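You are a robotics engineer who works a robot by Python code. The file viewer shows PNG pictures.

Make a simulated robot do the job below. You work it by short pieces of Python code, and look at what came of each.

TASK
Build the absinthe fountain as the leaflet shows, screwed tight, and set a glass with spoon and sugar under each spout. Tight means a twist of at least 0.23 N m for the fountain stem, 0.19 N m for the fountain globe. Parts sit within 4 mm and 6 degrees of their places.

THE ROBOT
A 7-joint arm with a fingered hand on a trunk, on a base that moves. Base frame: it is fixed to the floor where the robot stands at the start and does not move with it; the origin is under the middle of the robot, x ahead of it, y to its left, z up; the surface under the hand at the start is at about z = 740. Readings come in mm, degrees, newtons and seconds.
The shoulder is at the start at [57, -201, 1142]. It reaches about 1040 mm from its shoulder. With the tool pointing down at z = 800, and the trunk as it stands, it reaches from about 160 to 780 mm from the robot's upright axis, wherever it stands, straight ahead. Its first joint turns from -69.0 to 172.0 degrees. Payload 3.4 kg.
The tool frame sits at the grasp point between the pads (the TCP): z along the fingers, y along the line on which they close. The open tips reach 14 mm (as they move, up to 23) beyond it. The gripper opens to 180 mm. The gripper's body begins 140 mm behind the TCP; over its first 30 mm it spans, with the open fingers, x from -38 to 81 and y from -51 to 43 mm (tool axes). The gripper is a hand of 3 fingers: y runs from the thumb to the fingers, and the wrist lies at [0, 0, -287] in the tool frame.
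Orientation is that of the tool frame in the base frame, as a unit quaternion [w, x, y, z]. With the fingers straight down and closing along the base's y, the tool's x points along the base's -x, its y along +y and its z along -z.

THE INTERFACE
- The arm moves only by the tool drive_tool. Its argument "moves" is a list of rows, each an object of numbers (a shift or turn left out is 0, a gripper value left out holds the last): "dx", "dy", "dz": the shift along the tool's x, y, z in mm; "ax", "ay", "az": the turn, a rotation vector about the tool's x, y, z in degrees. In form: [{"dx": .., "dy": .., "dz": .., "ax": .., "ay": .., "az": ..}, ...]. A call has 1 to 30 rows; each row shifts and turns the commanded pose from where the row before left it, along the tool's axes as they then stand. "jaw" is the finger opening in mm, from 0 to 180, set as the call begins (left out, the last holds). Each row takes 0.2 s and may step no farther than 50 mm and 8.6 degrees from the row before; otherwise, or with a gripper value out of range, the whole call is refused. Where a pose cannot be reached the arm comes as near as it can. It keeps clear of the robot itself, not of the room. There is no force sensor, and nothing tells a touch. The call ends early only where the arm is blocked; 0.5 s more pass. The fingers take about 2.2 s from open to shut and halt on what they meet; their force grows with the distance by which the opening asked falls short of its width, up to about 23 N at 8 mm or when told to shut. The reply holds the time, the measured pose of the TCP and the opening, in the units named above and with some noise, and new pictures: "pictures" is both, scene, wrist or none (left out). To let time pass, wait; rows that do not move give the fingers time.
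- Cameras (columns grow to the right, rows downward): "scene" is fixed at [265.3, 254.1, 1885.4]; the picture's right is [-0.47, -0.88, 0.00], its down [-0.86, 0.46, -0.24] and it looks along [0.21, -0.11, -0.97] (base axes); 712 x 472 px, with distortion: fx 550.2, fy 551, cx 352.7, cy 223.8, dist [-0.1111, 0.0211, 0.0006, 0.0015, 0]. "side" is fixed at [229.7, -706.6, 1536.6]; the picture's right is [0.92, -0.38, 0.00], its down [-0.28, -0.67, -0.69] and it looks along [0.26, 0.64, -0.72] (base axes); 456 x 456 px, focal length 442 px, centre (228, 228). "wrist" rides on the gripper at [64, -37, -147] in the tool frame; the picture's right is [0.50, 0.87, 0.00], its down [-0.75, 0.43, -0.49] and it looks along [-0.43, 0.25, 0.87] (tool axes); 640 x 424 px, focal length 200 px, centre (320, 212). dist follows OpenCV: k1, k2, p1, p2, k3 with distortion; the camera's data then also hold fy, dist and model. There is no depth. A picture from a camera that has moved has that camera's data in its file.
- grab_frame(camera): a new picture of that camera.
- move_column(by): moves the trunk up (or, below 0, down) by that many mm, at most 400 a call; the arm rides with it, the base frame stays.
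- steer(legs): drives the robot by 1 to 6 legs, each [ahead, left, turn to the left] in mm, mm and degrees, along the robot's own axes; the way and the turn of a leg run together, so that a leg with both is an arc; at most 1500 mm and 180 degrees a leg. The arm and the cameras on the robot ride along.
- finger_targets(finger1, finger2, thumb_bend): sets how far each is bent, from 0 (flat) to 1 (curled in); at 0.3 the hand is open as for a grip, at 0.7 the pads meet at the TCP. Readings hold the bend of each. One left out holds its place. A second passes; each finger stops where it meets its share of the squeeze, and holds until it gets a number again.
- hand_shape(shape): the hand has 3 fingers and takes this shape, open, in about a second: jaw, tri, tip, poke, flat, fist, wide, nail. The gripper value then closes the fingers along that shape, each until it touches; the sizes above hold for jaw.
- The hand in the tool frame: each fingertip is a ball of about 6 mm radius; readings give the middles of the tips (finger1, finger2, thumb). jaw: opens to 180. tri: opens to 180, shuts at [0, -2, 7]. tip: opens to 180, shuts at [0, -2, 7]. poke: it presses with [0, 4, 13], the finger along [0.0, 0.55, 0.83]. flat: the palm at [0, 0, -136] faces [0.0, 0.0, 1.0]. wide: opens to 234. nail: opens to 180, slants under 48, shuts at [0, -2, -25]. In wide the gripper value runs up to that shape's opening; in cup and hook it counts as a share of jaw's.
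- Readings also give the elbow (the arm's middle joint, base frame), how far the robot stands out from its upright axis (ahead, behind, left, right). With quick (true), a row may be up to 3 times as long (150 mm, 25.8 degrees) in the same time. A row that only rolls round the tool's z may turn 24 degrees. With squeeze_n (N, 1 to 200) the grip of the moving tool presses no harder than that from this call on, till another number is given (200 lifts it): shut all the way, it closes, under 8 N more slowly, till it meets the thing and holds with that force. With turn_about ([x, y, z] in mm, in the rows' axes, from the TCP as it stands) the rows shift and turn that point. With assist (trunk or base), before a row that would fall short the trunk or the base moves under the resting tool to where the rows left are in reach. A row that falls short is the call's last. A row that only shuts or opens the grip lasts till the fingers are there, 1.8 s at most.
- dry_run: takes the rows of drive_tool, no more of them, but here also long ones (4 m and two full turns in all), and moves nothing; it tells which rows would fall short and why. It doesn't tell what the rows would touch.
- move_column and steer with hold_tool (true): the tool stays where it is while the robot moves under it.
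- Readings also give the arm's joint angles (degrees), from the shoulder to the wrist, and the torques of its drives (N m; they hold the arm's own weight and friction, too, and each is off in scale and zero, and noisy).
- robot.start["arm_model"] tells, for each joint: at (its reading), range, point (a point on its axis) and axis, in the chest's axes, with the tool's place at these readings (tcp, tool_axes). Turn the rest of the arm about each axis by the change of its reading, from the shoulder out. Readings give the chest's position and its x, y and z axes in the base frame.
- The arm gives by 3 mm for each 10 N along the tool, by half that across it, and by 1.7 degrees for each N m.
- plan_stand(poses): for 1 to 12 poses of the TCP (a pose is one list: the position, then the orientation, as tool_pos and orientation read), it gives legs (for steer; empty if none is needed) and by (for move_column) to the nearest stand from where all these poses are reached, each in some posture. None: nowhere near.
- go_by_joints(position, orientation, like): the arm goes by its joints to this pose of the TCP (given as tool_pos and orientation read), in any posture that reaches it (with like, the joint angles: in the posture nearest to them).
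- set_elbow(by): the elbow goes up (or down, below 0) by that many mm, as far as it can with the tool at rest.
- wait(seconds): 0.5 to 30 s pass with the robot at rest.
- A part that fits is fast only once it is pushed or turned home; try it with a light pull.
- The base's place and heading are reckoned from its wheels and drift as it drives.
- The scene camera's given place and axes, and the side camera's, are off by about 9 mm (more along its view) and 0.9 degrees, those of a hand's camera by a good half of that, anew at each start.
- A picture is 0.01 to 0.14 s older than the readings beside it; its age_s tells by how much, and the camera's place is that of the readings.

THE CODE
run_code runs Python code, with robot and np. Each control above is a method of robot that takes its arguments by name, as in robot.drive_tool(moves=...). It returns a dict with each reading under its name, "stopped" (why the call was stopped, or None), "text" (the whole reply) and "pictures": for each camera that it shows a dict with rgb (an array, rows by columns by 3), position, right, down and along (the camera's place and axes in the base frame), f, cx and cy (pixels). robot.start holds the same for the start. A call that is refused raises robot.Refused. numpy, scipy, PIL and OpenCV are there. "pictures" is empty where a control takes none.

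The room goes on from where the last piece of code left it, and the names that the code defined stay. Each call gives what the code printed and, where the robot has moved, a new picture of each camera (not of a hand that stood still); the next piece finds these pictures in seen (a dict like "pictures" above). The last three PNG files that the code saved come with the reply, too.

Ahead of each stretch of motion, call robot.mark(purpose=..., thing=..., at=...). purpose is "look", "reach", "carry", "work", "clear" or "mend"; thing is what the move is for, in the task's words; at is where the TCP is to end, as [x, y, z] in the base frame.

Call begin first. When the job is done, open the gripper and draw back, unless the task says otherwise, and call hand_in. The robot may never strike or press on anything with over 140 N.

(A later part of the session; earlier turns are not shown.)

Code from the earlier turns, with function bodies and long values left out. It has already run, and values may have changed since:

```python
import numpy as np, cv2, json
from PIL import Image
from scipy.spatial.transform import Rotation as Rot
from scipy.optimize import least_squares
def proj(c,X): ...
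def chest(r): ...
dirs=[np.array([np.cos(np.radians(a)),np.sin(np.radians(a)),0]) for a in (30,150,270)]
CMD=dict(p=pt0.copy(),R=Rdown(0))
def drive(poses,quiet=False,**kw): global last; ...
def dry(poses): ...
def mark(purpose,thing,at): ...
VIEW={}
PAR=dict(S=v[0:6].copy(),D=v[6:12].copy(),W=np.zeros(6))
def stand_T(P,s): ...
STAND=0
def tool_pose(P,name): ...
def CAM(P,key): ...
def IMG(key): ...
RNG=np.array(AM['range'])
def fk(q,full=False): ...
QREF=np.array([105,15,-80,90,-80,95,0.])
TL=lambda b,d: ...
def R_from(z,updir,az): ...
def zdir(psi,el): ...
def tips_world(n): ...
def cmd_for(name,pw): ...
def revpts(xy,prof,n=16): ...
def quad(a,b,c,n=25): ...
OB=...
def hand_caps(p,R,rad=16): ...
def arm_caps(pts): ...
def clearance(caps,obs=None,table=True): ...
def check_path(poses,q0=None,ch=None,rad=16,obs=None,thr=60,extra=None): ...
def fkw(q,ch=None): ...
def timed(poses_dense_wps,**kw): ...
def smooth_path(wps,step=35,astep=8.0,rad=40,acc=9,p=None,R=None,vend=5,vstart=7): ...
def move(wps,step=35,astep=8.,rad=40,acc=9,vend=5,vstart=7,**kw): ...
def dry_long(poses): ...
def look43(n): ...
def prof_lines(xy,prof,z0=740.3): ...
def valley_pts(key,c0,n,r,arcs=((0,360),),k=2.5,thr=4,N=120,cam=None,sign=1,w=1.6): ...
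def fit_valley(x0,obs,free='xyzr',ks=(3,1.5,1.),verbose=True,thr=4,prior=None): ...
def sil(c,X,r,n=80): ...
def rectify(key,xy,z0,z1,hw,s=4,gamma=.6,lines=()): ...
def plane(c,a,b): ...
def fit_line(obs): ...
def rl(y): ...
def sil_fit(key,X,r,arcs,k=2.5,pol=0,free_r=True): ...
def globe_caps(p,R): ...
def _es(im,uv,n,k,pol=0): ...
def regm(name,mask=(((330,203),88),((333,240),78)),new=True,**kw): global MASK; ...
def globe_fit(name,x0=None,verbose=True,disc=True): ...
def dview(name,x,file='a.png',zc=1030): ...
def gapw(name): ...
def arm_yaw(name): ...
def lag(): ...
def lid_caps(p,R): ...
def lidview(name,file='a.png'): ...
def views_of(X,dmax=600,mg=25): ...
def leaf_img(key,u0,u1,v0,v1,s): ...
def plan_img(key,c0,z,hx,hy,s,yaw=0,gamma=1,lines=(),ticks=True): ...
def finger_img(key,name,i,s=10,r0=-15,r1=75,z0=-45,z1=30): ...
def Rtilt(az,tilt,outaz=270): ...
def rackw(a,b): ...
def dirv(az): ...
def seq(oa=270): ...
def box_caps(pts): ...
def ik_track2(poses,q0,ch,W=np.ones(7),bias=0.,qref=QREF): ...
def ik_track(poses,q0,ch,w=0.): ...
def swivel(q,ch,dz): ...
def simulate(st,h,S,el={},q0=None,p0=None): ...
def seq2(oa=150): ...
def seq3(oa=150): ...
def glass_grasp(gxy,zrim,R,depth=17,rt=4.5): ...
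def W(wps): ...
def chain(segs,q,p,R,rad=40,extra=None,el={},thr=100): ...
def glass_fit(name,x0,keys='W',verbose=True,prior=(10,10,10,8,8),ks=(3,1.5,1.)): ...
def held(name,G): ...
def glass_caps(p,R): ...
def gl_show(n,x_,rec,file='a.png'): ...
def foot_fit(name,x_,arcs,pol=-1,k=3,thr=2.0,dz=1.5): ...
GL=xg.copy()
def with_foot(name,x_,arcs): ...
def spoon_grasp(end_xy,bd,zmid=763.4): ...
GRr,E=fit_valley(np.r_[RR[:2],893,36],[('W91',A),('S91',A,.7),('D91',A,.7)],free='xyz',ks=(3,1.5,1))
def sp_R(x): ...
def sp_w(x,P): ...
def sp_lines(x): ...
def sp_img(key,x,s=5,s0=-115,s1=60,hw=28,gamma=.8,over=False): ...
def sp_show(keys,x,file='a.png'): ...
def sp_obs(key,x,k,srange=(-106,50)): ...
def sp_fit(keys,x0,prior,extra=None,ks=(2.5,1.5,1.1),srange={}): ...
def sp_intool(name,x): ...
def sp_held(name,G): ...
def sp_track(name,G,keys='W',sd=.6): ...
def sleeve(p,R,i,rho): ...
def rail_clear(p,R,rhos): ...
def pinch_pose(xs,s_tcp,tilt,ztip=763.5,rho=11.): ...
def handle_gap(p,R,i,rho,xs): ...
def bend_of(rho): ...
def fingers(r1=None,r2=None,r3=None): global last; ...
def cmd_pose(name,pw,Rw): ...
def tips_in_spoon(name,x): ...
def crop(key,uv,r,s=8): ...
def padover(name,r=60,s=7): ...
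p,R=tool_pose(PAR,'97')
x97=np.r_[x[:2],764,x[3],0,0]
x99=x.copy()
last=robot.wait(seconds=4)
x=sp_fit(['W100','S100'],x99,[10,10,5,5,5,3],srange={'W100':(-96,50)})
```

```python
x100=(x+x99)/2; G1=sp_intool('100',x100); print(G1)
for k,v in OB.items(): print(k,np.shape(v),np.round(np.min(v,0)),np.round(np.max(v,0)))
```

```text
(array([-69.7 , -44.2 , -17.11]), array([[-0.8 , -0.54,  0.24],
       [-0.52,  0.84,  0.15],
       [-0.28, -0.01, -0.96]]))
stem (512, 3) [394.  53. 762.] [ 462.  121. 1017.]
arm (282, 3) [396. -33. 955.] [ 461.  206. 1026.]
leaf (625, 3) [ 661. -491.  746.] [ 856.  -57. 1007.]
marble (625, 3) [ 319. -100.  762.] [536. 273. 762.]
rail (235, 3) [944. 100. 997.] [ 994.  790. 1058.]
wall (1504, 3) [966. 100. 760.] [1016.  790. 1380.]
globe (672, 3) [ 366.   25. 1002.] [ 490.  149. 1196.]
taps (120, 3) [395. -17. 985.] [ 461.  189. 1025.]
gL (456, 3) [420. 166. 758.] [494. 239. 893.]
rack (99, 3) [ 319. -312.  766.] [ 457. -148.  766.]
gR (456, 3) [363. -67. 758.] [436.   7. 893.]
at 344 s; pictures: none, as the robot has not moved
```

```python
def sp_caps(G):
    def f(p,R):
        c=p+R@G[0]; M=R@G[1]; P=lambda s,y:c+M@[s,y,-1]
        return [(P(-105,0),P(48,0),1.5,'spoon'),(P(-30,14),P(33,14),1.5,'spoon'),(P(-30,-14),P(33,-14),1.5,'spoon')]
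    return f
def tool_for(G,xt):
    M=sp_R(xt); R=M@G[1].T; return np.array(xt[:3])-R@G[0],R
print(GL,GRr)
xtR=np.r_[GRr[:2],895.5,31.4,0,0]
pT,RT=tool_for(G1,xtR); print('target tool',pT,'tilt',np.degrees(np.arccos(-RT[2,2])))
p0,R0=tool_pose(PAR,'100')
pA,RA=tool_for(G1,np.r_[GRr[:2]-6*dirv(31.4)[:2],912,31.4,0,0])
def Rmix(Ra,Rb,f): return Rot.from_rotvec(f*Rot.from_matrix(Rb@Ra.T).as_rotvec()).as_matrix()@Ra
w1=[(p0+[0,0,22],R0)]
w2=[(p0+[-6,8,80],Rmix(R0,RA,.12)),(np.r_[375,-215,918],Rmix(R0,RA,.45)),(np.r_[335,-120,925],Rmix(R0,RA,.9)),(pA,RA)]
w3=[(pT,RT)]
chain([w1,w2,w3],last['joint angles'],CMD['p'],CMD['R'],rad=14,extra=sp_caps(G1),thr=90)
ps=smooth_path(W(w1+w2),step=22,rad=30); print(len(ps)); print(dry_long(ps)['text'] if False else '')
```

```text
[456.76 202.41 892.87  36.  ] [400.15 -29.16 892.92  36.  ]
target tool [328.83 -73.52 902.56] tilt 16.52379889193441
n 3 max ik err 0.0 end q [  67.   71. -113.   91. -117.   54.    9.] elbow [ 210. -338. 1334.] min elbow z 1326
{'marble': (56, 'spoon', 0), 'rack': (-4, 'tip', 0), 'table': (21, 'tip', 0)}
n 12 max ik err 0.0 end q [  71.   66. -105.  122. -109.   82.   81.] elbow [ 244. -327. 1338.] min elbow z 1337
{'stem': (78, 'spoon', 11), 'arm': (40, 'spoon', 9), 'marble': (65, 'spoon', 0), 'globe': (18, 'wrist', 11), 'taps': (34, 'hand', 11), 'rack': (19, 'tip', 0), 'gR': (17, 'spoon', 11), 'table': (44, 'tip', 0)}
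n 3 max ik err 0.0 end q [  69.   64. -106.  120. -110.   81.   81.] elbow [ 253. -322. 1330.] min elbow z 1330
{'stem': (73, 'spoon', 2), 'arm': (33, 'hand', 2), 'globe': (8, 'wrist', 2), 'taps': (17, 'hand', 2), 'gR': (0, 'spoon', 2)}
17

at 344 s; pictures: none, as the robot has not moved
```

```python
def sp_target(Gc,az,pit,dz=0,ds=0,ztop=895.3):
    """spoon pose with the pinch point (s=-80.5) at its final place, pitched nose-up by pit"""
    xl=np.r_[Gc[:2]+ds*dirv(az)[:2],ztop+dz,az,0,0]; pin=sp_w(xl,[-80.5,0,0])[0]; x=np.r_[0,0,0,az,pit,0]; x[:3]=pin-sp_w(x,[-80.5,0,0])[0]; return x
for pit in (0,2.5,4.5,6.5):
    pT,RT=tool_for(G1,sp_target(GRr,31.4,pit)); print('pit',pit,pT,'tilt %.1f'%np.degrees(np.arccos(-RT[2,2])))
    pA,RA=tool_for(G1,sp_target(GRr,31.4,pit,14,-8))
    w2=[(p0+[-6,8,80],Rmix(R0,RA,.12)),(np.r_[375,-215,918],Rmix(R0,RA,.45)),(np.r_[335,-120,925],Rmix(R0,RA,.9)),(pA,RA),(pT,RT)]
    chain([w1+w2],last['joint angles'],CMD['p'],CMD['R'],rad=14,extra=sp_caps(G1),thr=50)
Image.fromarray(np.hstack([crop('S100',(570,150),70,6),crop('D100',(235,270),70,6)])).save('a.png')
```

```text
pit 0 [328.83 -73.52 902.36] tilt 16.5
n 13 max ik err 0.0 end q [  69.   64. -106.  120. -110.   81.   81.] elbow [ 253. -322. 1330.] min elbow z 1327
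{'arm': (32, 'hand', 12), 'globe': (8, 'wrist', 12), 'taps': (17, 'hand', 12), 'rack': (-4, 'tip', 0), 'gR': (0, 'spoon', 12), 'table': (22, 'tip', 0)}
pit 2.5 [328.57 -73.68 902.2 ] tilt 14.0
n 13 max ik err 0.0 end q [  69.   66. -106.  121. -111.   79.   81.] elbow [ 242. -327. 1334.] min elbow z 1327
{'arm': (37, 'spoon', 9), 'globe': (18, 'wrist', 12), 'taps': (23, 'hand', 12), 'rack': (-4, 'tip', 0), 'gR': (2, 'spoon', 12), 'table': (22, 'tip', 0)}
pit 4.5 [328.37 -73.81 902.07] tilt 12.0
n 13 max ik err 0.0 end q [  69.   68. -106.  123. -113.   77.   81.] elbow [ 232. -331. 1337.] min elbow z 1327
{'arm': (34, 'spoon', 9), 'globe': (26, 'wrist', 12), 'taps': (28, 'hand', 12), 'rack': (-4, 'tip', 0), 'gR': (3, 'spoon', 12), 'table': (22, 'tip', 0)}
pit 6.5 [328.17 -73.93 901.92] tilt 10.0
n 13 max ik err 0.0 end q [  69.   70. -106.  124. -114.   75.   81.] elbow [ 223. -335. 1341.] min elbow z 1327
{'arm': (31, 'spoon', 9), 'globe': (34, 'wrist', 12), 'taps': (33, 'hand', 12), 'rack': (-4, 'tip', 0), 'gR': (5, 'spoon', 12), 'table': (22, 'tip', 0)}
at 344 s; pictures: a.png
```

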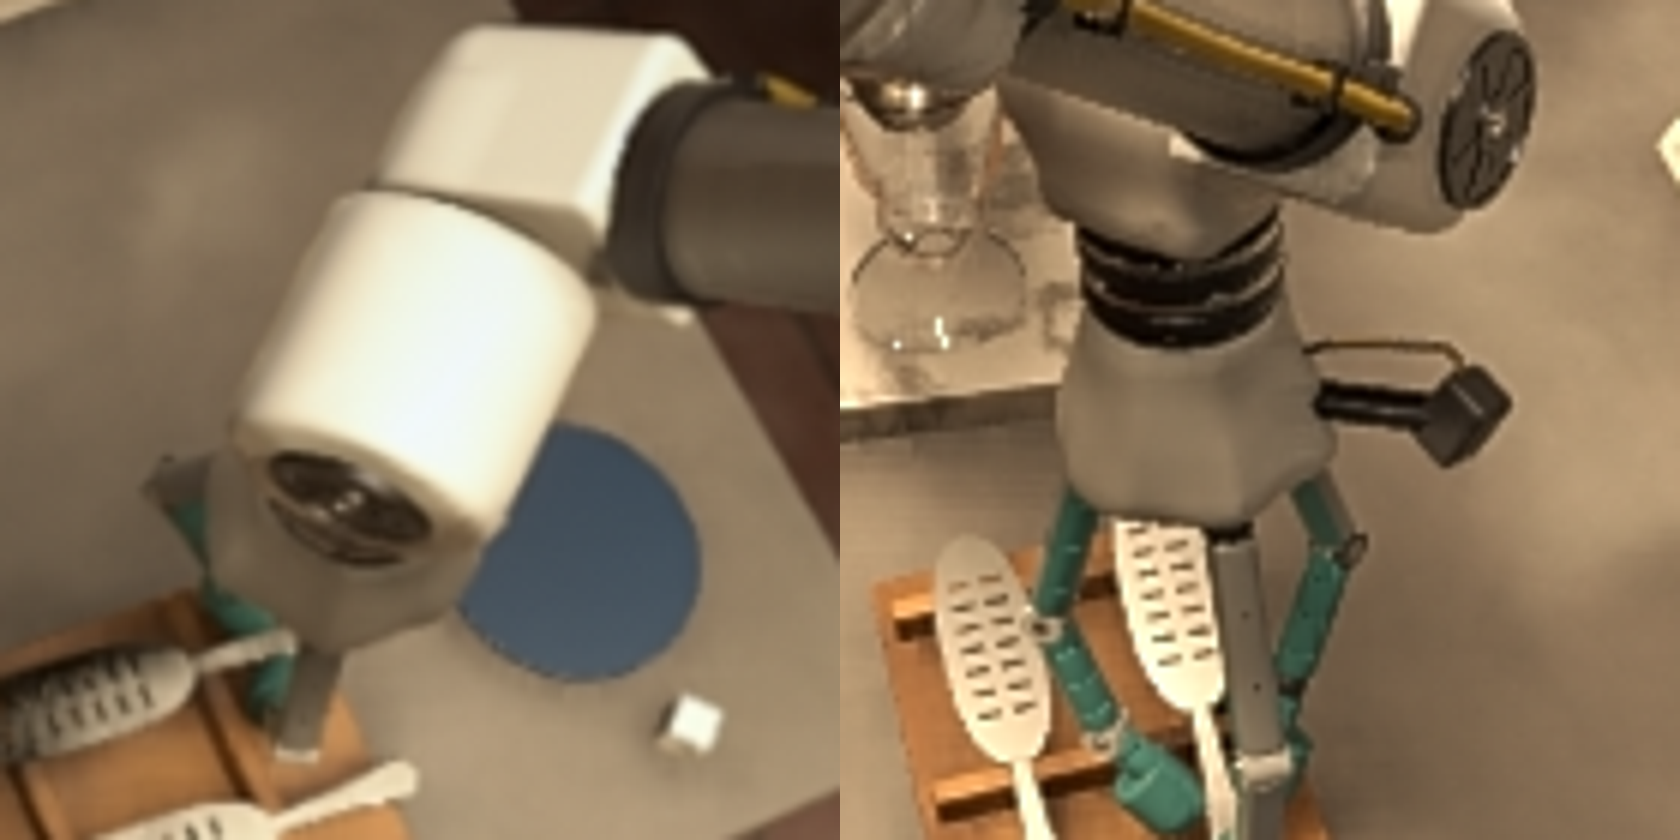

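```python
print(robot.start['arm_model'])
tr=ik_track([(CMD['p'],CMD['R'])],last['joint angles'],chest(last)); Rs,ts=stand_T(PAR,STAND); pts=tr[0][2]@Rs.T+ts; print(np.round(pts))
def arm_over(key,pts,c,r=110,s=4):
    C=CAM(PAR,key); full=np.array(Image.fromarray(np.asarray(IMG(key)['rgb']).astype(np.uint8)).resize((IMG(key)['rgb'].shape[1]*s,IMG(key)['rgb'].shape[0]*s),Image.BICUBIC))
    uv=(proj(C,pts)+.5)*s
    for i,q in enumerate(uv): cv2.circle(full,tuple(int(a) for a in q),5,(255,0,0),-1); cv2.putText(full,str(i),tuple(int(a)+6 for a in q),0,.8,(255,255,0),2)
    for a,b,rr,nm in arm_caps(pts)[2:]:
        for t in np.linspace(0,1,4):
            P=a+t*(b-a); q=proj(C,P[None])[0]; d=np.linalg.norm(P-np.array(IMG(key)['position'])); cv2.circle(full,tuple(int((x+.5)*s) for x in q),int(rr*C['fx']/d*s),(0,255,255),1)
    u,v=c; return full[max(0,(v-r))*s:(v+r)*s,(u-r)*s:(u+r)*s]
Image.fromarray(np.hstack([arm_over('S100',pts,(600,130)),arm_over('D100',pts,(220,230))])).save('a.png')
```

```text
{'at': [103.17, 34.71, -67.73, 93.6, -83.02, 115.29, 151.39], 'range': [[-66.0, 170.0], [-23.0, 147.0], [-147.0, 147.0], [2.0, 144.0], [-164.0, 164.0], [-115.0, 115.0], [-172.0, 172.0]], 'point': [[15.4, -121.9, 0.6], [15.4, -196.8, 0.9], [107.6, -262.5, 23.1], [336.6, -391.3, 90.7], [405.6, -317.5, 151.8], [438.3, -93.3, 258.7], [445.4, -93.7, 204.2]], 'axis': [[-0.0005, -1.0, 0.0036], [0.2317, -0.0036, -0.9728], [0.7994, -0.5692, 0.1925], [-0.4245, -0.3082, 0.8513], [0.3742, 0.7965, 0.475], [-0.87, 0.4789, -0.1177], [0.1306, -0.0065, -0.9914]], 'slides': [False, False, False, False, False, False, False], 'tcp': [475.8, -95.2, -26.0], 'tool_axes': [[-0.9914, 0.0001, -0.1306], [0.001, 1.0, -0.0064], [0.1306, -0.0065, -0.9914]]}
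[[ 113.  103. 1407.]
 [ 106.   29. 1407.]
 [ 135.  -81. 1389.]
 [ 224. -329. 1323.]
 [ 304. -331. 1236.]
 [ 423. -214. 1049.]
 [ 421. -227.  996.]]
at 344 s; pictures: a.png
```

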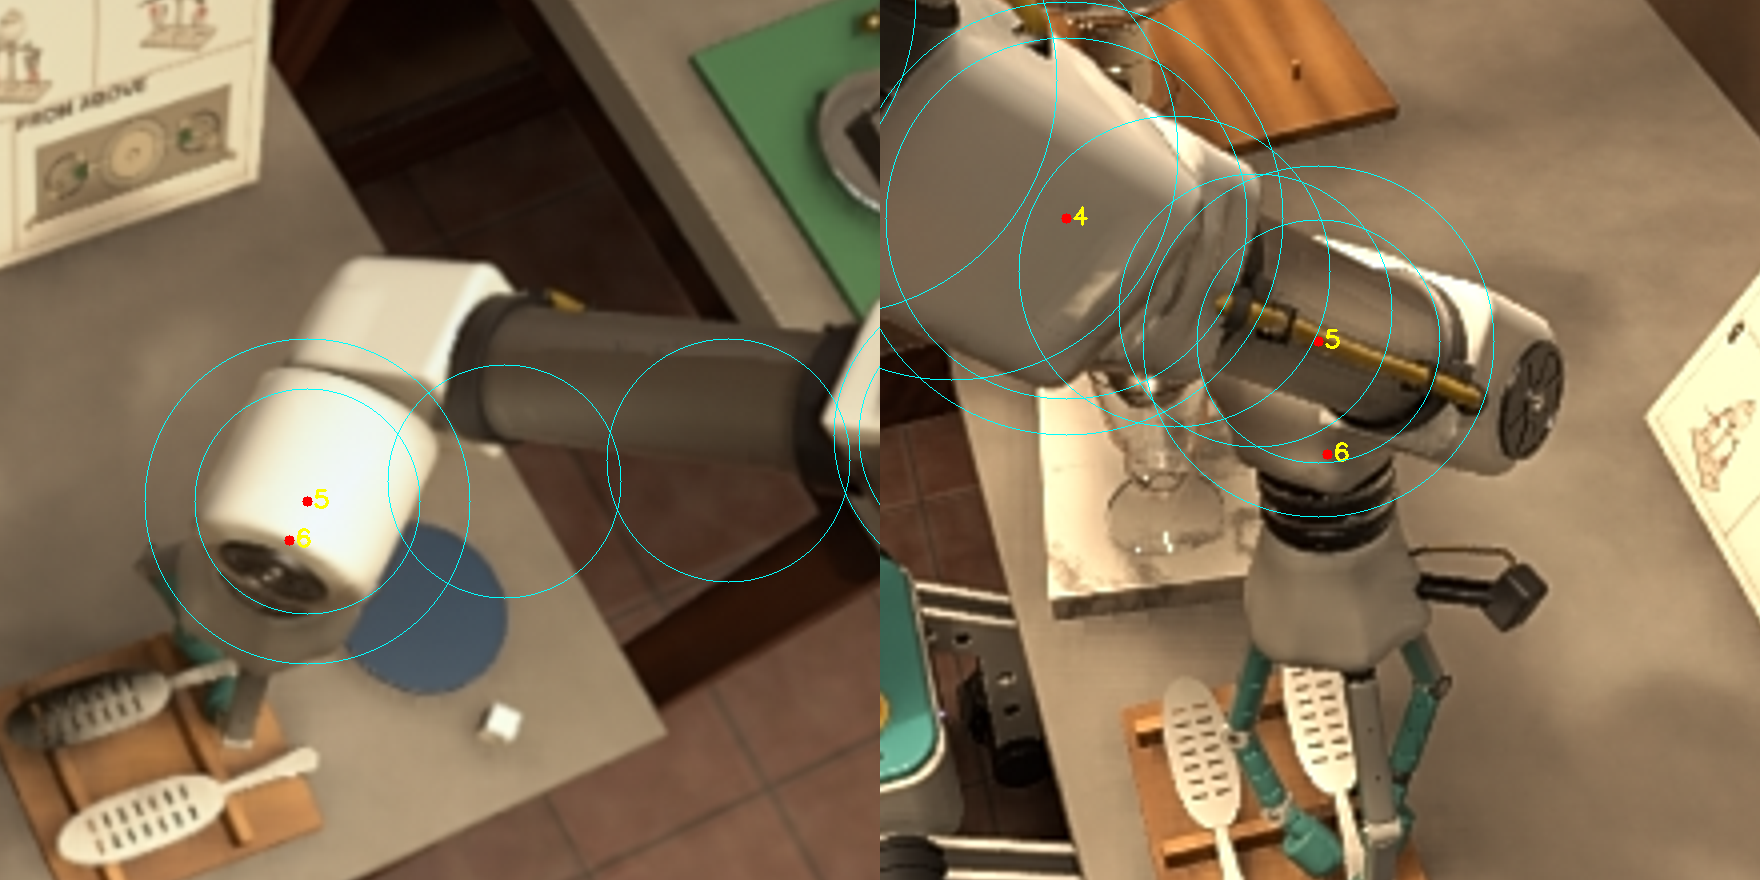

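```python
def arm_world(q,r=None,stand=None):
    cp,cR=chest(r or last); P,Rr,pts,axs=fk(q,True); Rs,ts=stand_T(PAR,stand or STAND)
    return (pts@cR.T+cp)@Rs.T+ts, axs@cR.T@Rs.T
def cyl_pts(a,b,r,n=24,m=4):
    d=(b-a)/np.linalg.norm(b-a); u=np.cross(d,[.3,.5,.8]); u/=np.linalg.norm(u); v=np.cross(d,u); t=np.linspace(0,2*np.pi,n,endpoint=False)
    return [a+f*(b-a)+r*(np.outer(np.cos(t),u)+np.outer(np.sin(t),v)) for f in np.linspace(0,1,m)]
def arm_cyls(pts,axs,sg=1):
    w=pts[5]; a6=axs[5]*sg; a5=axs[4]
    return [(w-a6*45,w+a6*45,43,'wrist'),(w+a6*45,w+a6*115,40,'block'),(w+a6*80-a5*40,pts[4]+a5*40+a6*10,34,'fore')]
def arm_over2(key,name,sg,r=100,s=4):
    V=VIEW[name]; pts,axs=arm_world(V['r']['joint angles'],V['r'],V['stand']); C=CAM(PAR,key); im=np.asarray(IMG(key)['rgb']).astype(np.uint8)
    full=np.array(Image.fromarray(im).resize((im.shape[1]*s,im.shape[0]*s),Image.BICUBIC))
    for a,b,rr,nm in arm_cyls(pts,axs,sg):
        for P in cyl_pts(a,b,rr,m=2): cv2.polylines(full,[((proj(C,P)+.5)*s).astype(np.int32)],True,(0,255,255),1)
    u,v=proj(C,pts[5][None])[0].astype(int); full=np.pad(full,((r*s,r*s),(r*s,r*s),(0,0))); return full[v*s:(v+2*r)*s,u*s:(u+2*r)*s]
pts,axs=arm_world(last['joint angles']); print(axs[4],axs[5])
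sg=1 if axs[5][0]>0 else -1; print(sg)
Image.fromarray(np.vstack([np.hstack([arm_over2('S'+n,n,sg),arm_over2('D'+n,n,sg)]) for n in ('100','90')])).save('a.png')
for n in map(str,range(78,94)):
    if n in VIEW: print(n,VIEW[n]['r']['tool_pos'],np.round(VIEW[n]['r']['joint angles']))
```

```text
[ 0.64  0.27 -0.72] [-0.55  0.81 -0.19]
-1
78 [474.1, 281.4, 907.4] [  84.   -6. -119.   80.  -89.   81.    5.]
79 [454.3, 203.2, 887.6] [  85.    5. -123.   94.  -96.   75.   10.]
80 [454.4, 201.9, 877.1] [  84.    5. -123.   92.  -95.   75.    8.]
81 [454.6, 202.0, 874.9] [  84.    5. -123.   91.  -95.   75.    8.]
82 [455.0, 202.1, 874.6] [  84.    5. -123.   91.  -95.   75.    8.]
83 [500.0, 286.6, 948.1] [  88.   -4. -116.   80.  -87.   83.    3.]
84 [586.0, -465.4, 920.5] [  79.   76. -116.   60.  -63.   38.   36.]
85 [585.8, -462.5, 857.7] [  68.   70. -114.   54.  -53.   32.   29.]
86 [586.4, -462.1, 858.1] [  68.   71. -114.   54.  -53.   32.   30.]
87 [376.2, -117.9, 907.3] [  69.   89. -110.  112.  -86.   42.   -8.]
88 [398.9, -34.0, 885.6] [  68.   76. -109.  115. -100.   43.   16.]
89 [399.0, -33.4, 876.6] [  67.   75. -109.  114. -100.   42.   16.]
90 [398.0, -32.7, 874.0] [  66.   75. -109.  114. -100.   41.   16.]
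91 [379.3, -111.7, 938.4] [  69.   91. -104.  116.  -88.   48.   -2.]
92 [408.2, -301.5, 813.1] [  69.   77. -113.   91. -108.   50.   -3.]
93 [408.0, -301.9, 770.5] [  64.   73. -113.   86. -108.   45.   -2.]
at 344 s; pictures: a.png
```

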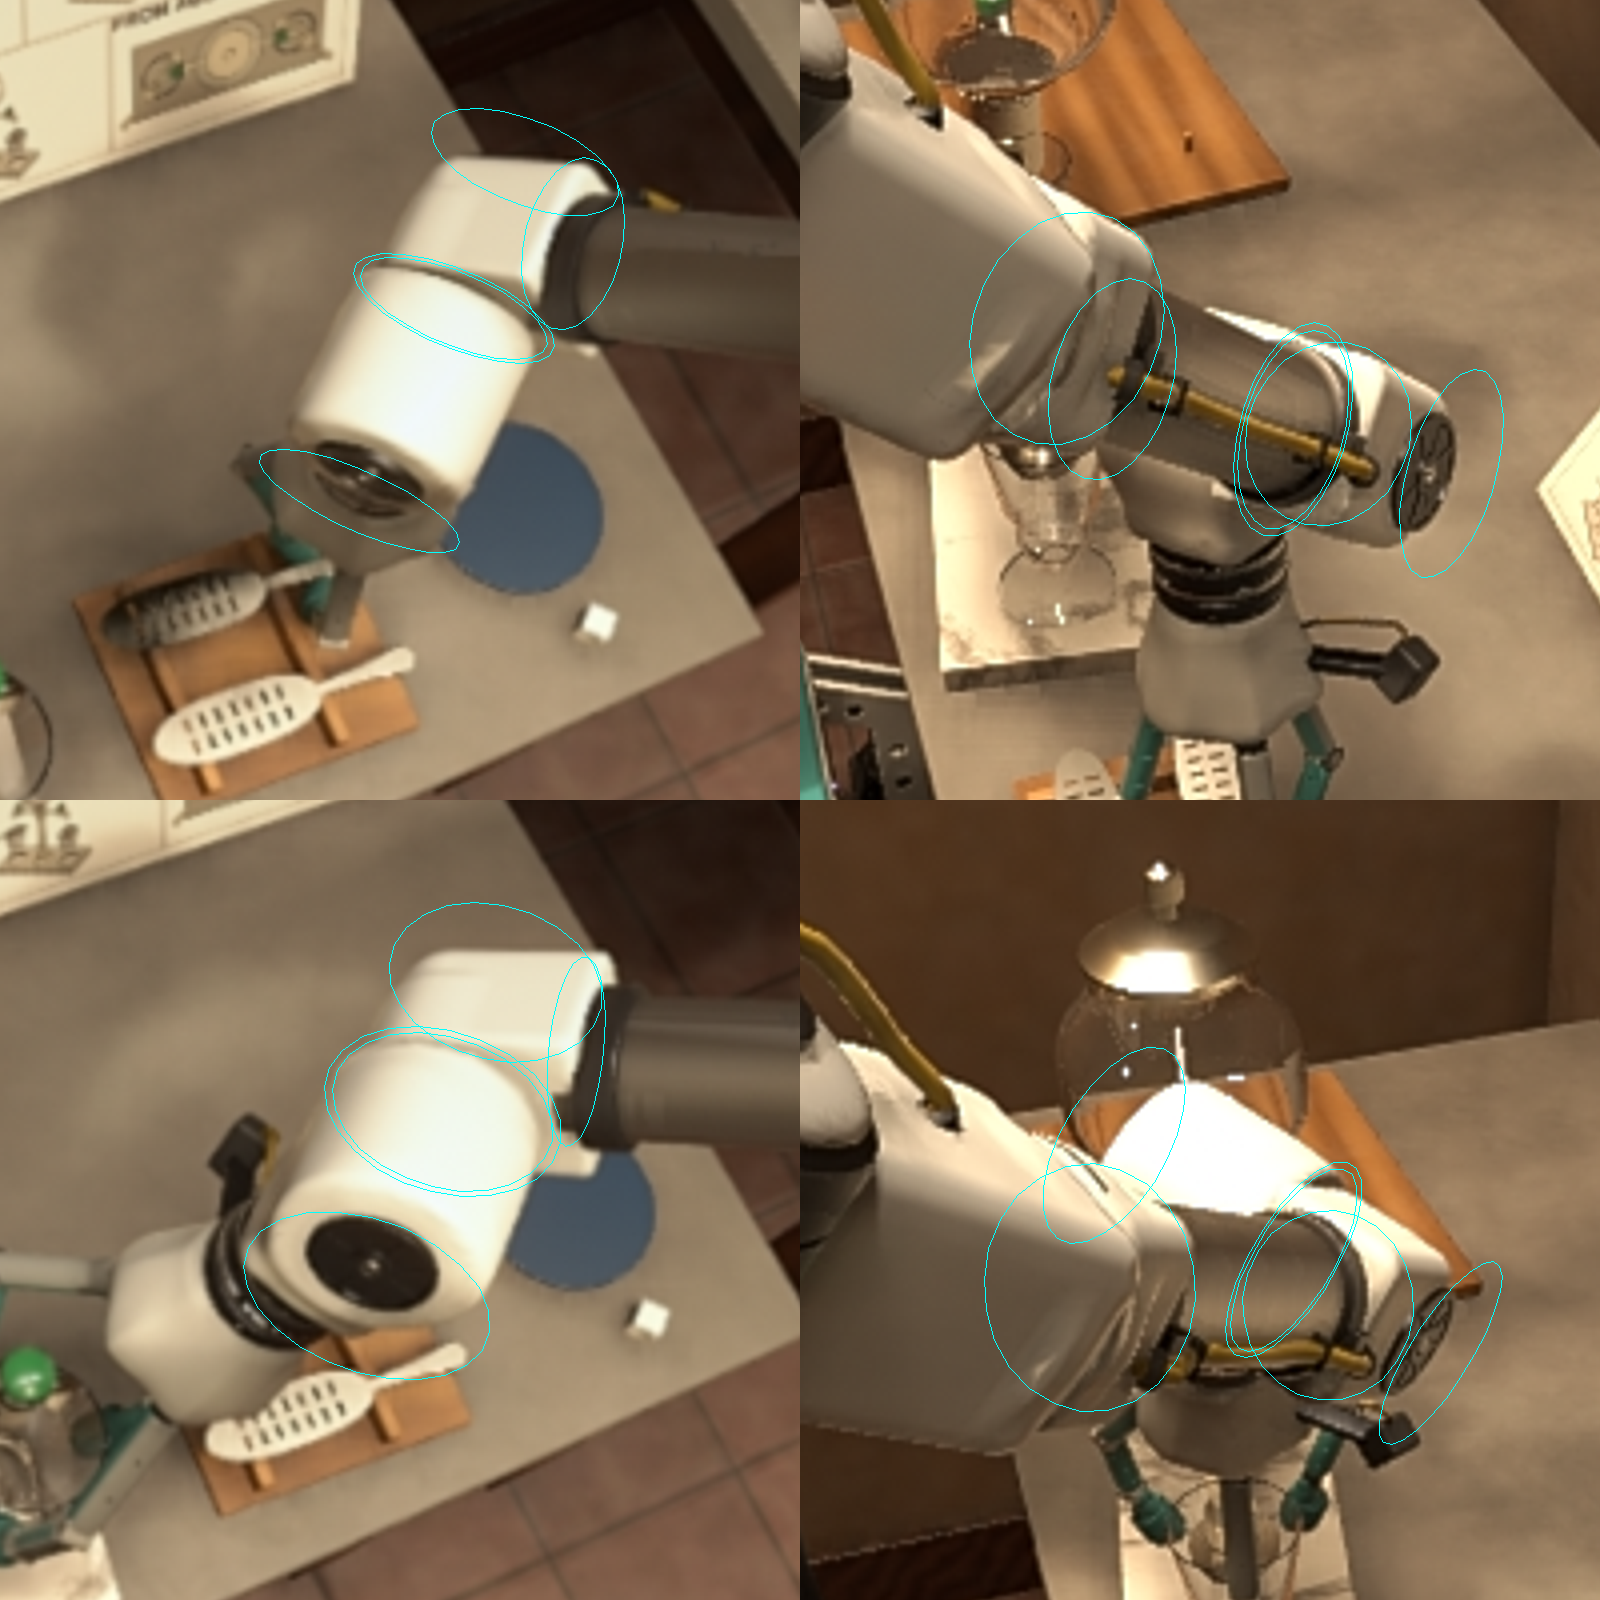

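```python
def ik_track2(poses,q0,ch,W=np.ones(7),bias=0.,qref=QREF):
    q=np.array(q0,float); out=[]; cp,cR=ch
    for p,R in poses:
        p_=cR.T@(p-cp); R_=cR.T@R; qp=q.copy()
        def res(q):
            P,Rr=fk(q); return np.r_[P-p_,(Rr-R_).ravel()*300,(q-qp)*.02*W,(q-qref)[:6]*.002*bias]
        s=least_squares(res,np.clip(q,RNG[:,0]+2,RNG[:,1]-2),bounds=(RNG[:,0]+1,RNG[:,1]-1),max_nfev=25); q=s.x
        _,_,pts,axs=fk(q,True); pts=np.vstack([pts,pts[5]+axs[5]])
        out.append((q.copy(),np.linalg.norm(s.fun[:12]),pts@cR.T+cp))
    return out
def arm_caps(pts):
    w=pts[5]; a=w-pts[7]; b=w+a*66; a5=(b-pts[4])/np.linalg.norm(b-pts[4])
    return [(pts[1],pts[3],60,'upper'),(pts[3],pts[3],80,'elbow'),(pts[3],pts[4],60,'fore0'),(pts[4],pts[4]+a5*45,52,'fore1'),(pts[4],b,38,'fore'),
            (w-a*39,w+a*43,43,'C:wrist'),(w+a*43,w+a*106,41,'C:block'),(w,pts[6],46,'neck')]
def hand_caps(p,R,rad=16):
    C=[]; j3=(min(92,rad+27),-30 if rad>40 else -26); j2=(76 if rad>80 else 72 if rad>35 else 66,-80)
    for d in dirs:
        P=[p+R@(d*a+[0,0,z]) for a,z in((rad,7),(rad+10,-6),j3,j2,(35,-145))]
        C+=[(P[0],P[0],6.5,'tip'),(P[1],P[1],11,'pad'),(P[1],P[2],8,'fing'),(P[2],P[3],9,'fing'),(P[3],P[4],10,'fing')]
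    C+=[(p+R@[0,0,-135],p+R@[0,0,-195],51,'C:hand'),(p+R@[0,0,-195],p+R@[0,0,-290],42,'C:flange'),(p+R@[66,-40,-160],p+R@[66,-40,-160],24,'cam')]; return C
def clearance(caps,obs=None,table=True):
    out={}
    for k,P in (obs or OB).items():
        best=(1e9,None)
        for a,b,r,nm in caps:
            d=b-a
            if nm[:2]=='C:':
                L=np.linalg.norm(d); u=d/L; t=(P-a)@u; rr=np.linalg.norm(P-a-np.outer(t,u),axis=1)-r; ax=np.maximum(-t,t-L)
                m=(np.hypot(np.maximum(rr,0),np.maximum(ax,0))+np.minimum(np.maximum(rr,ax),0)).min()
            else:
                t=np.clip((P-a)@d/max(d@d,1e-9),0,1); m=np.linalg.norm(P-a-np.outer(t,d),axis=1).min()-r
            if m<best[0]: best=(m,nm)
        out[k]=best
    if table: out['table']=min((min(a[2],b[2])-r-740.3,nm) for a,b,r,nm in caps)
    return out
for pit in (0,2.5):
    pT,RT=tool_for(G1,sp_target(GRr,31.4,pit)); print('pit',pit,pT,'tilt %.1f'%np.degrees(np.arccos(-RT[2,2])))
    pA,RA=tool_for(G1,sp_target(GRr,31.4,pit,14,-8))
    w2=[(p0+[-6,8,80],Rmix(R0,RA,.12)),(np.r_[375,-215,918],Rmix(R0,RA,.45)),(np.r_[335,-120,925],Rmix(R0,RA,.9)),(pA,RA),(pT,RT)]
    q,_,_=chain([w1+w2],last['joint angles'],CMD['p'],CMD['R'],rad=14,extra=sp_caps(G1),thr=70)
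    for dz in(-80,-40,40):
        q2=swivel(q,chest(last),dz); tr=check_path(W([(pT,RT)]),q0=q2,rad=14,thr=70)
# the left glass
for pit in (0,2.5):
    pT,RT=tool_for(G1,sp_target(GL,-58.6,pit)); print('left',pT)
    for dz in (0,60):
        tr=ik_track(W([(pT,RT)]),[85,5,-123,92,-95,75,-150],chest(last)); q2=swivel(tr[0][0],chest(last),dz); check_path(W([(pT,RT)]),q0=q2,rad=14,thr=90)
```

```text
pit 0 [328.83 -73.52 902.36] tilt 16.5
n 13 max ik err 0.0 end q [  69.   64. -106.  120. -110.   81.   81.] elbow [ 253. -322. 1330.] min elbow z 1327
{'arm': (17, 'C:hand', 12), 'marble': (57, 'spoon', 0), 'globe': (30, 'neck', 12), 'taps': (4, 'C:hand', 12), 'rack': (-4, 'tip', 0), 'gR': (0, 'spoon', 12), 'table': (22, 'tip', 0)}
n 1 max ik err 0.0 end q [  32.   64.  -62.  120. -118.   96.   74.] elbow [ 192. -316. 1251.] min elbow z 1251
{'arm': (17, 'C:hand', 0), 'globe': (27, 'C:wrist', 0), 'taps': (4, 'C:hand', 0), 'gR': (26, 'pad', 0)}
n 1 max ik err 0.0 end q [  51.   66.  -84.  120. -114.   89.   78.] elbow [ 222. -323. 1291.] min elbow z 1291
{'arm': (17, 'C:hand', 0), 'globe': (30, 'C:wrist', 0), 'taps': (4, 'C:hand', 0), 'gR': (26, 'pad', 0)}
n 1 max ik err 0.0 end q [  85.   60. -125.  119. -106.   73.   84.] elbow [ 286. -312. 1369.] min elbow z 1369
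{'arm': (17, 'C:hand', 0), 'globe': (30, 'neck', 0), 'taps': (4, 'C:hand', 0), 'gR': (26, 'pad', 0)}
pit 2.5 [328.57 -73.68 902.2 ] tilt 14.0
n 13 max ik err 0.0 end q [  69.   66. -106.  121. -111.   79.   81.] elbow [ 242. -327. 1334.] min elbow z 1327
{'arm': (22, 'C:hand', 12), 'marble': (57, 'spoon', 0), 'globe': (36, 'C:hand', 12), 'taps': (10, 'C:hand', 12), 'rack': (-4, 'tip', 0), 'gR': (2, 'spoon', 12), 'table': (22, 'tip', 0)}
n 1 max ik err 0.0 end q [  30.   66.  -59.  122. -119.   94.   73.] elbow [ 179. -321. 1255.] min elbow z 1255
{'arm': (22, 'C:hand', 0), 'globe': (36, 'C:hand', 0), 'taps': (10, 'C:hand', 0), 'gR': (26, 'pad', 0)}
n 1 max ik err 0.0 end q [  49.   68.  -82.  122. -115.   86.   77.] elbow [ 210. -328. 1295.] min elbow z 1295
{'arm': (22, 'C:hand', 0), 'globe': (36, 'C:hand', 0), 'taps': (10, 'C:hand', 0), 'gR': (26, 'pad', 0)}
n 1 max ik err 0.0 end q [  86.   62. -126.  121. -108.   71.   84.] elbow [ 276. -318. 1374.] min elbow z 1374
{'arm': (22, 'C:hand', 0), 'globe': (36, 'C:hand', 0), 'taps': (10, 'C:hand', 0), 'gR': (26, 'pad', 0)}
left [412.39 273.73 902.36]
n 1 max ik err 0.0 end q [  81.   21. -117.  104.  -94.   51. -168.] elbow [ 454. -119. 1332.] min elbow z 1332
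{'stem': (88, 'fing', 0), 'arm': (3, 'C:hand', 0), 'globe': (28, 'fore', 0), 'taps': (4, 'C:hand', 0), 'gL': (27, 'pad', 0)}
n 1 max ik err 0.0 end q [  91.   15. -131.  104.  -85.   38. -168.] elbow [ 475.  -82. 1392.] min elbow z 1392
{'stem': (88, 'fing', 0), 'arm': (3, 'C:hand', 0), 'globe': (32, 'C:hand', 0), 'taps': (4, 'C:hand', 0), 'gL': (27, 'pad', 0)}
left [412.23 273.99 902.2 ]
n 1 max ik err 0.0 end q [  82.   19. -118.  104.  -96.   53. -164.] elbow [ 460. -107. 1338.] min elbow z 1338
{'arm': (9, 'C:hand', 0), 'globe': (35, 'fore', 0), 'taps': (10, 'C:hand', 0), 'gL': (27, 'pad', 0)}
n 1 max ik err 0.0 end q [  92.   13. -131.  104.  -87.   40. -164.] elbow [ 479.  -68. 1398.] min elbow z 1398
{'arm': (9, 'C:hand', 0), 'globe': (37, 'C:hand', 0), 'taps': (10, 'C:hand', 0), 'gL': (27, 'pad', 0)}
at 344 s; pictures: none, as the robot has not moved
```

```python
def hand_caps(p,R,rad=16):
    C=[]; j3=(min(92,rad+27),-30 if rad>40 else -26); j2=(76 if rad>80 else 72 if rad>35 else 66,-80)
    for d in dirs:
        P=[p+R@(d*a+[0,0,z]) for a,z in((rad,7),(rad+10,-6),j3,j2,(38,-145))]
        C+=[(P[0],P[0],6.5,'tip'),(P[1],P[1],11,'pad'),(P[1],P[2],8,'fing'),(P[2],P[3],9,'fing'),(P[3],P[4],12,'fing')]
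    C+=[(p+R@[0,0,-135],p+R@[0,0,-195],46,'C:hand'),(p+R@[0,0,-195],p+R@[0,0,-290],42,'C:flange'),(p+R@[66,-40,-160],p+R@[66,-40,-160],24,'cam')]; return C
mark('carry','spoon',p0+[0,0,22])
r=move(W([(p0+[0,0,22],None)]),step=8,acc=3,vstart=3,vend=4)
regm('101')
x=sp_fit(['W101','S101'],sp_held('101',G1),[10,10,10,5,5,3],srange={'W101':(-96,50)}); tips_in_spoon('101',x); print(sp_held('101',G1))
sp_show(['W101','S101'],x)
Image.fromarray(np.hstack([crop('W'+k,(310,218),70,6) for k in('100','101')])).save('b.png')
```

```text
t 345.7 pos [413.0, -288.2, 793.9] err [ 0.83 -0.81  1.11] rot [ 0.1  -0.05 -0.11] gap 11.2 stop None
   q [67.1, 71.3, -112.5, 92.4, -117.6, 54.6, 9.6] tau [11.29, 8.24, 5.69, 0.04, 0.49, 0.23, -0.02]
101 edges ['mar1', 'mar2', 'tab0', 'tab1'] stand [1.69 2.4  0.02] dv [-0.08 -0.98 -0.25 -0.08  0.    0.  ]
 tool [ 414.21 -286.51  792.89] cmd(world) [ 414.06 -284.87  792.79] tilt [ -1.67 -13.83] yaw 113.6
spoon [ 427.98 -203.02  789.43   80.02    2.56   -0.85] sd [0.15 0.23 0.44 0.25 0.64 1.25] [('W101', 33, 0.15), ('S101', 60, 0.16)]
tips in spoon frame [[-103.2, -0.3, 5.7], [-81.0, 9.8, -1.8], [-80.4, -10.6, -1.0]]
[ 428.05 -203.43  789.44   80.08    2.46   -0.25]
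at 346 s; pictures: scene, wrist, side, a.png, b.png
```

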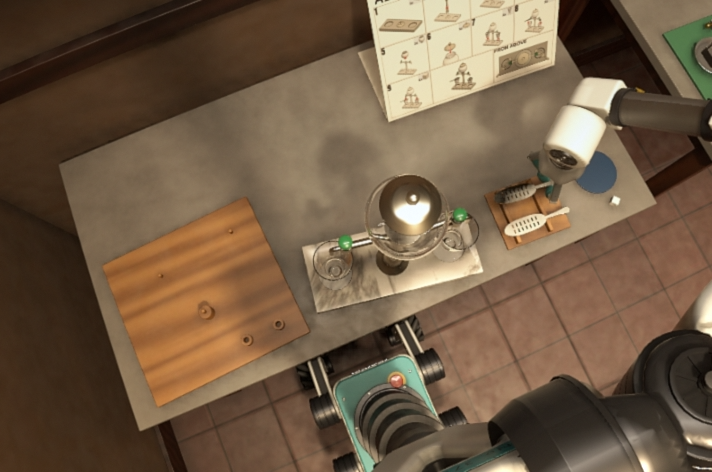

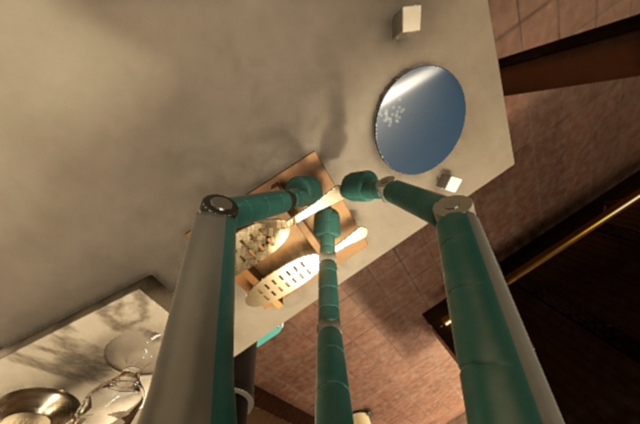

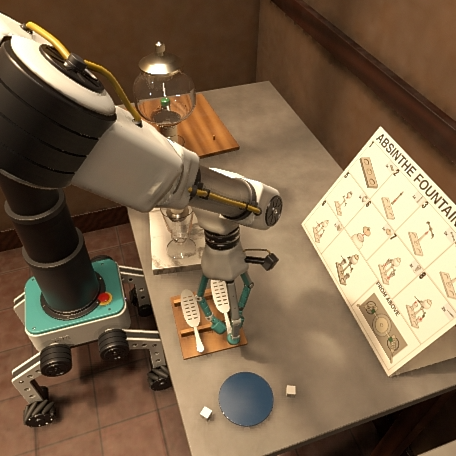

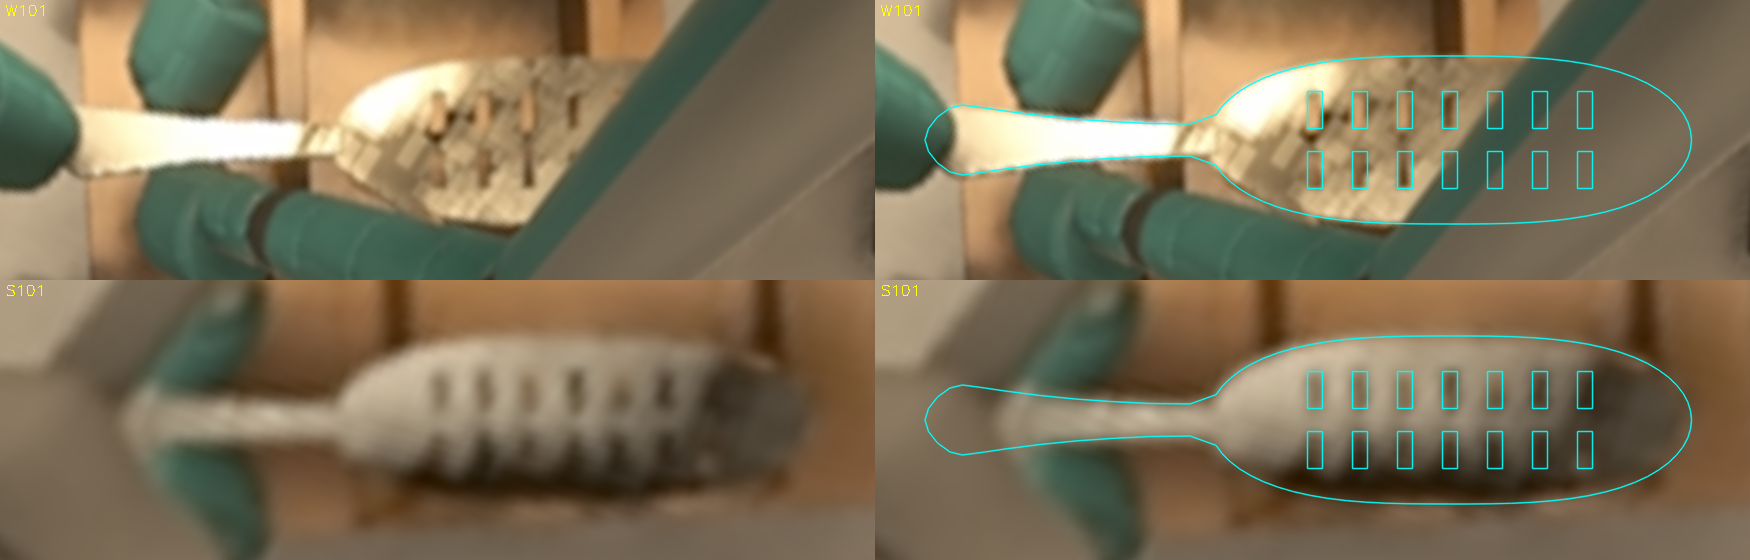

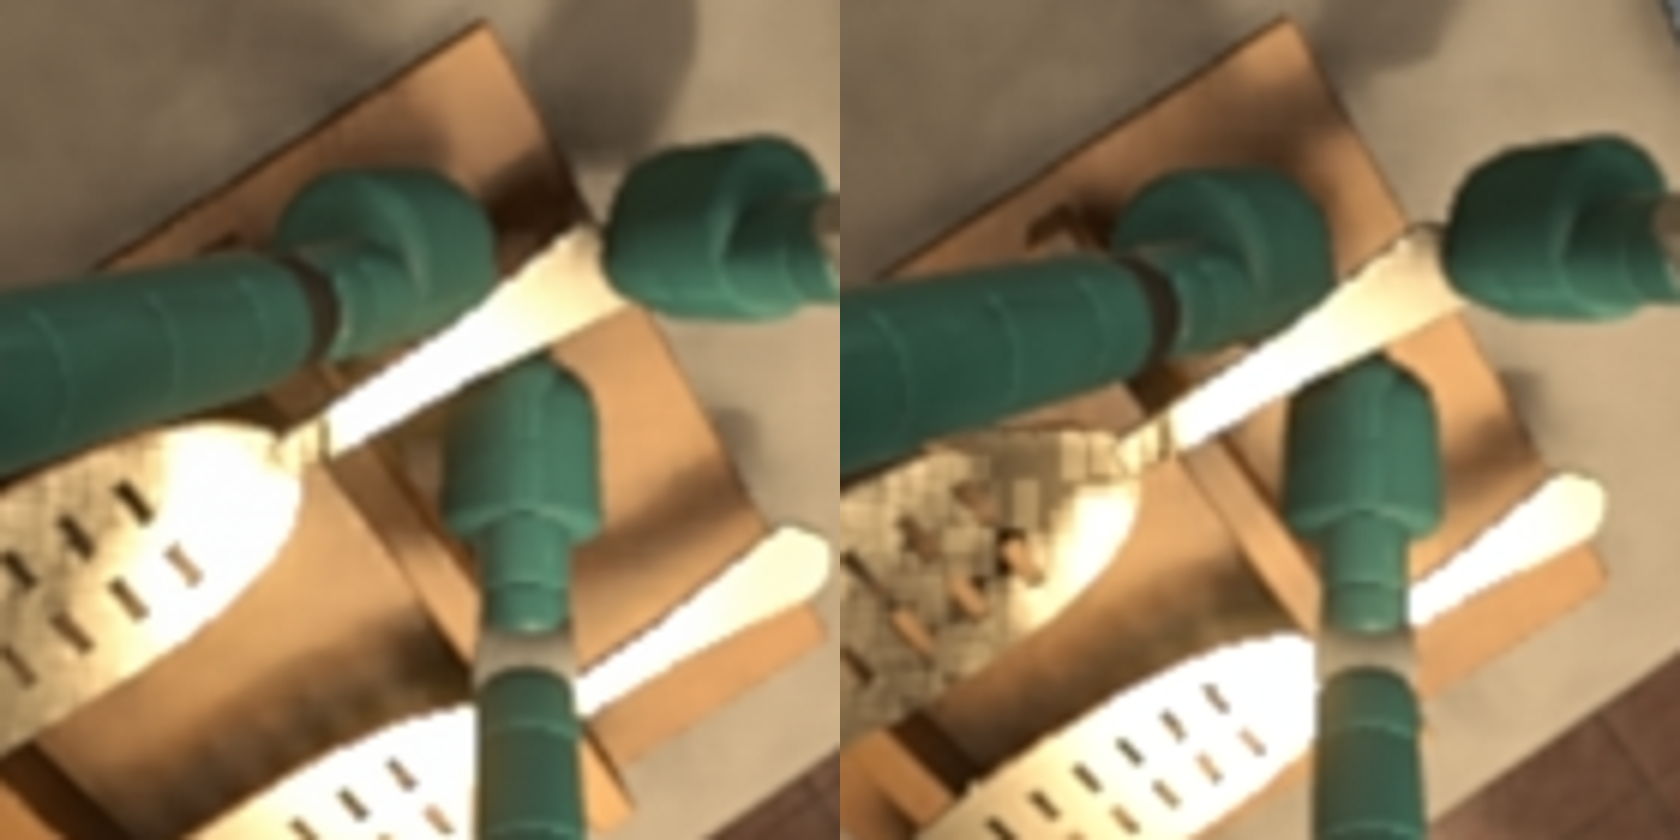

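```python
p1,R1=tool_pose(PAR,'101')
pT,RT=tool_for(G1,sp_target(GRr,31.4,2.5)); pA,RA=tool_for(G1,sp_target(GRr,31.4,2.5,12,-5))
w2=[(p1+[-8,10,65],Rmix(R1,RA,.12)),(np.r_[375,-215,915],Rmix(R1,RA,.45)),(np.r_[335,-120,921],Rmix(R1,RA,.9)),(pA,RA)]
ps=smooth_path(W(w2),step=22,astep=4.5,rad=35,acc=4,vend=3,vstart=4); tr=check_path(ps,rad=14,extra=sp_caps(G1),thr=70)
d=dry(ps)
```

```text
n 19 max ik err 0.0 end q [  70.   68. -106.  123. -111.   80.   81.] elbow [ 234. -331. 1340.] min elbow z 1336
{'arm': (38, 'C:hand', 18), 'marble': (64, 'spoon', 0), 'globe': (45, 'C:hand', 18), 'taps': (24, 'C:hand', 18), 'rack': (16, 'tip', 0), 'gR': (14, 'spoon', 18), 'table': (41, 'tip', 0)}
every row is in reach
fingertips at the last pose, as now bent (base frame): [[306.0, -89.0, 912.0], [320.0, -68.0, 906.0], [332.0, -85.0, 907.0]]
at 346 s; pictures: scene, wrist, side
```

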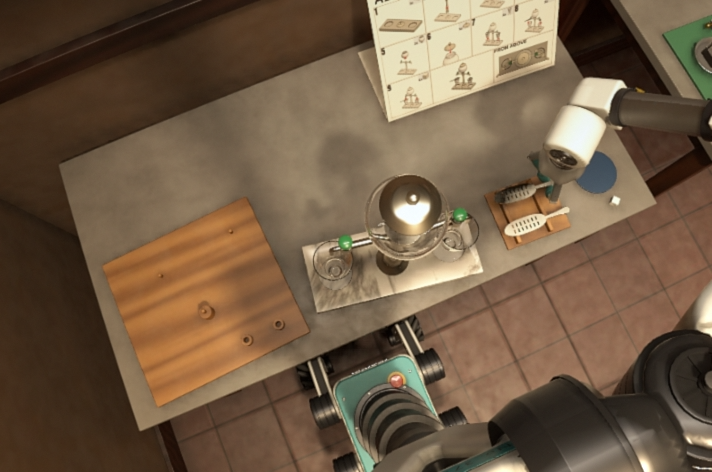

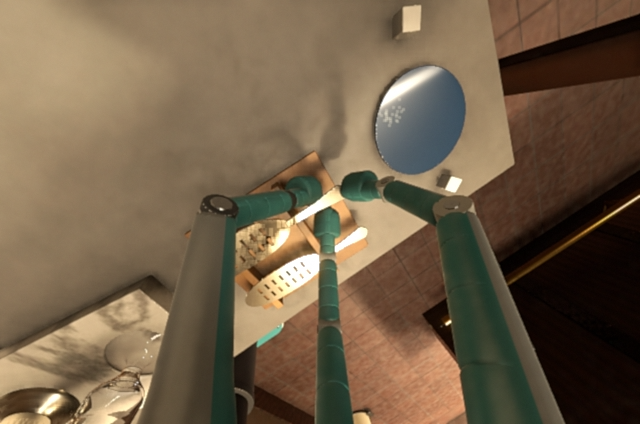

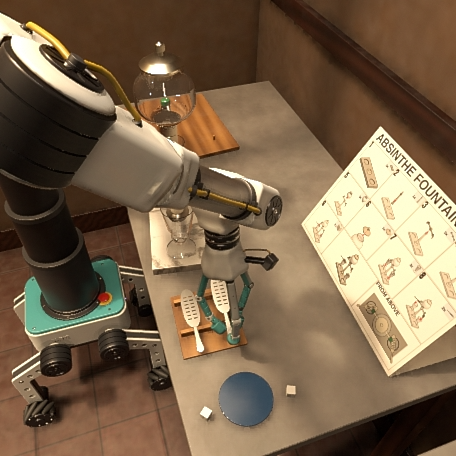

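```python
mark('carry','spoon',pT)
r=drive(ps)
regm('102')
x=sp_fit(['W102','S102'],sp_held('102',G1),[10,10,10,5,5,3],srange={'W102':(-96,50)}); tips_in_spoon('102',x); print(sp_held('102',G1))
sp_show(['W102','S102','D102'],x)
```

```text
t 349.9 pos [323.0, -78.3, 914.7] err [0.51 0.47 0.5 ] rot [-0.13  0.18  0.09] gap 11.2 stop None
   q [71.4, 67.7, -106.8, 123.4, -110.8, 79.8, 81.6] tau [9.58, 5.23, 5.8, 1.64, 0.84, 0.15, -0.01]
102 edges ['mar0', 'mar1', 'mar2', 'mar3', 'brd0', 'brd1', 'brd2', 'rack0', 'rack2', 'rack3', 'tab0'] stand [1.66 2.38 0.02] dv [-0.74 -0.37  0.31 -0.11  0.01 -0.01]
 tool [324.85 -76.88 914.6 ] cmd(world) [324.27 -76.31 914.2 ] tilt [-11.77  -7.78] yaw 65.1
spoon [397.51 -32.06 911.05  31.58   1.71  -0.93] sd [0.22 0.18 0.43 0.2  0.53 1.02] [('W102', 33, 0.17), ('S102', 44, 0.21)]
tips in spoon frame [[-104.0, 0.6, 4.4], [-81.7, 10.6, -2.8], [-81.2, -9.8, -2.1]]
[396.31 -32.33 910.87  31.46   2.28   0.  ]
at 350 s; pictures: scene, wrist, side, a.png
```

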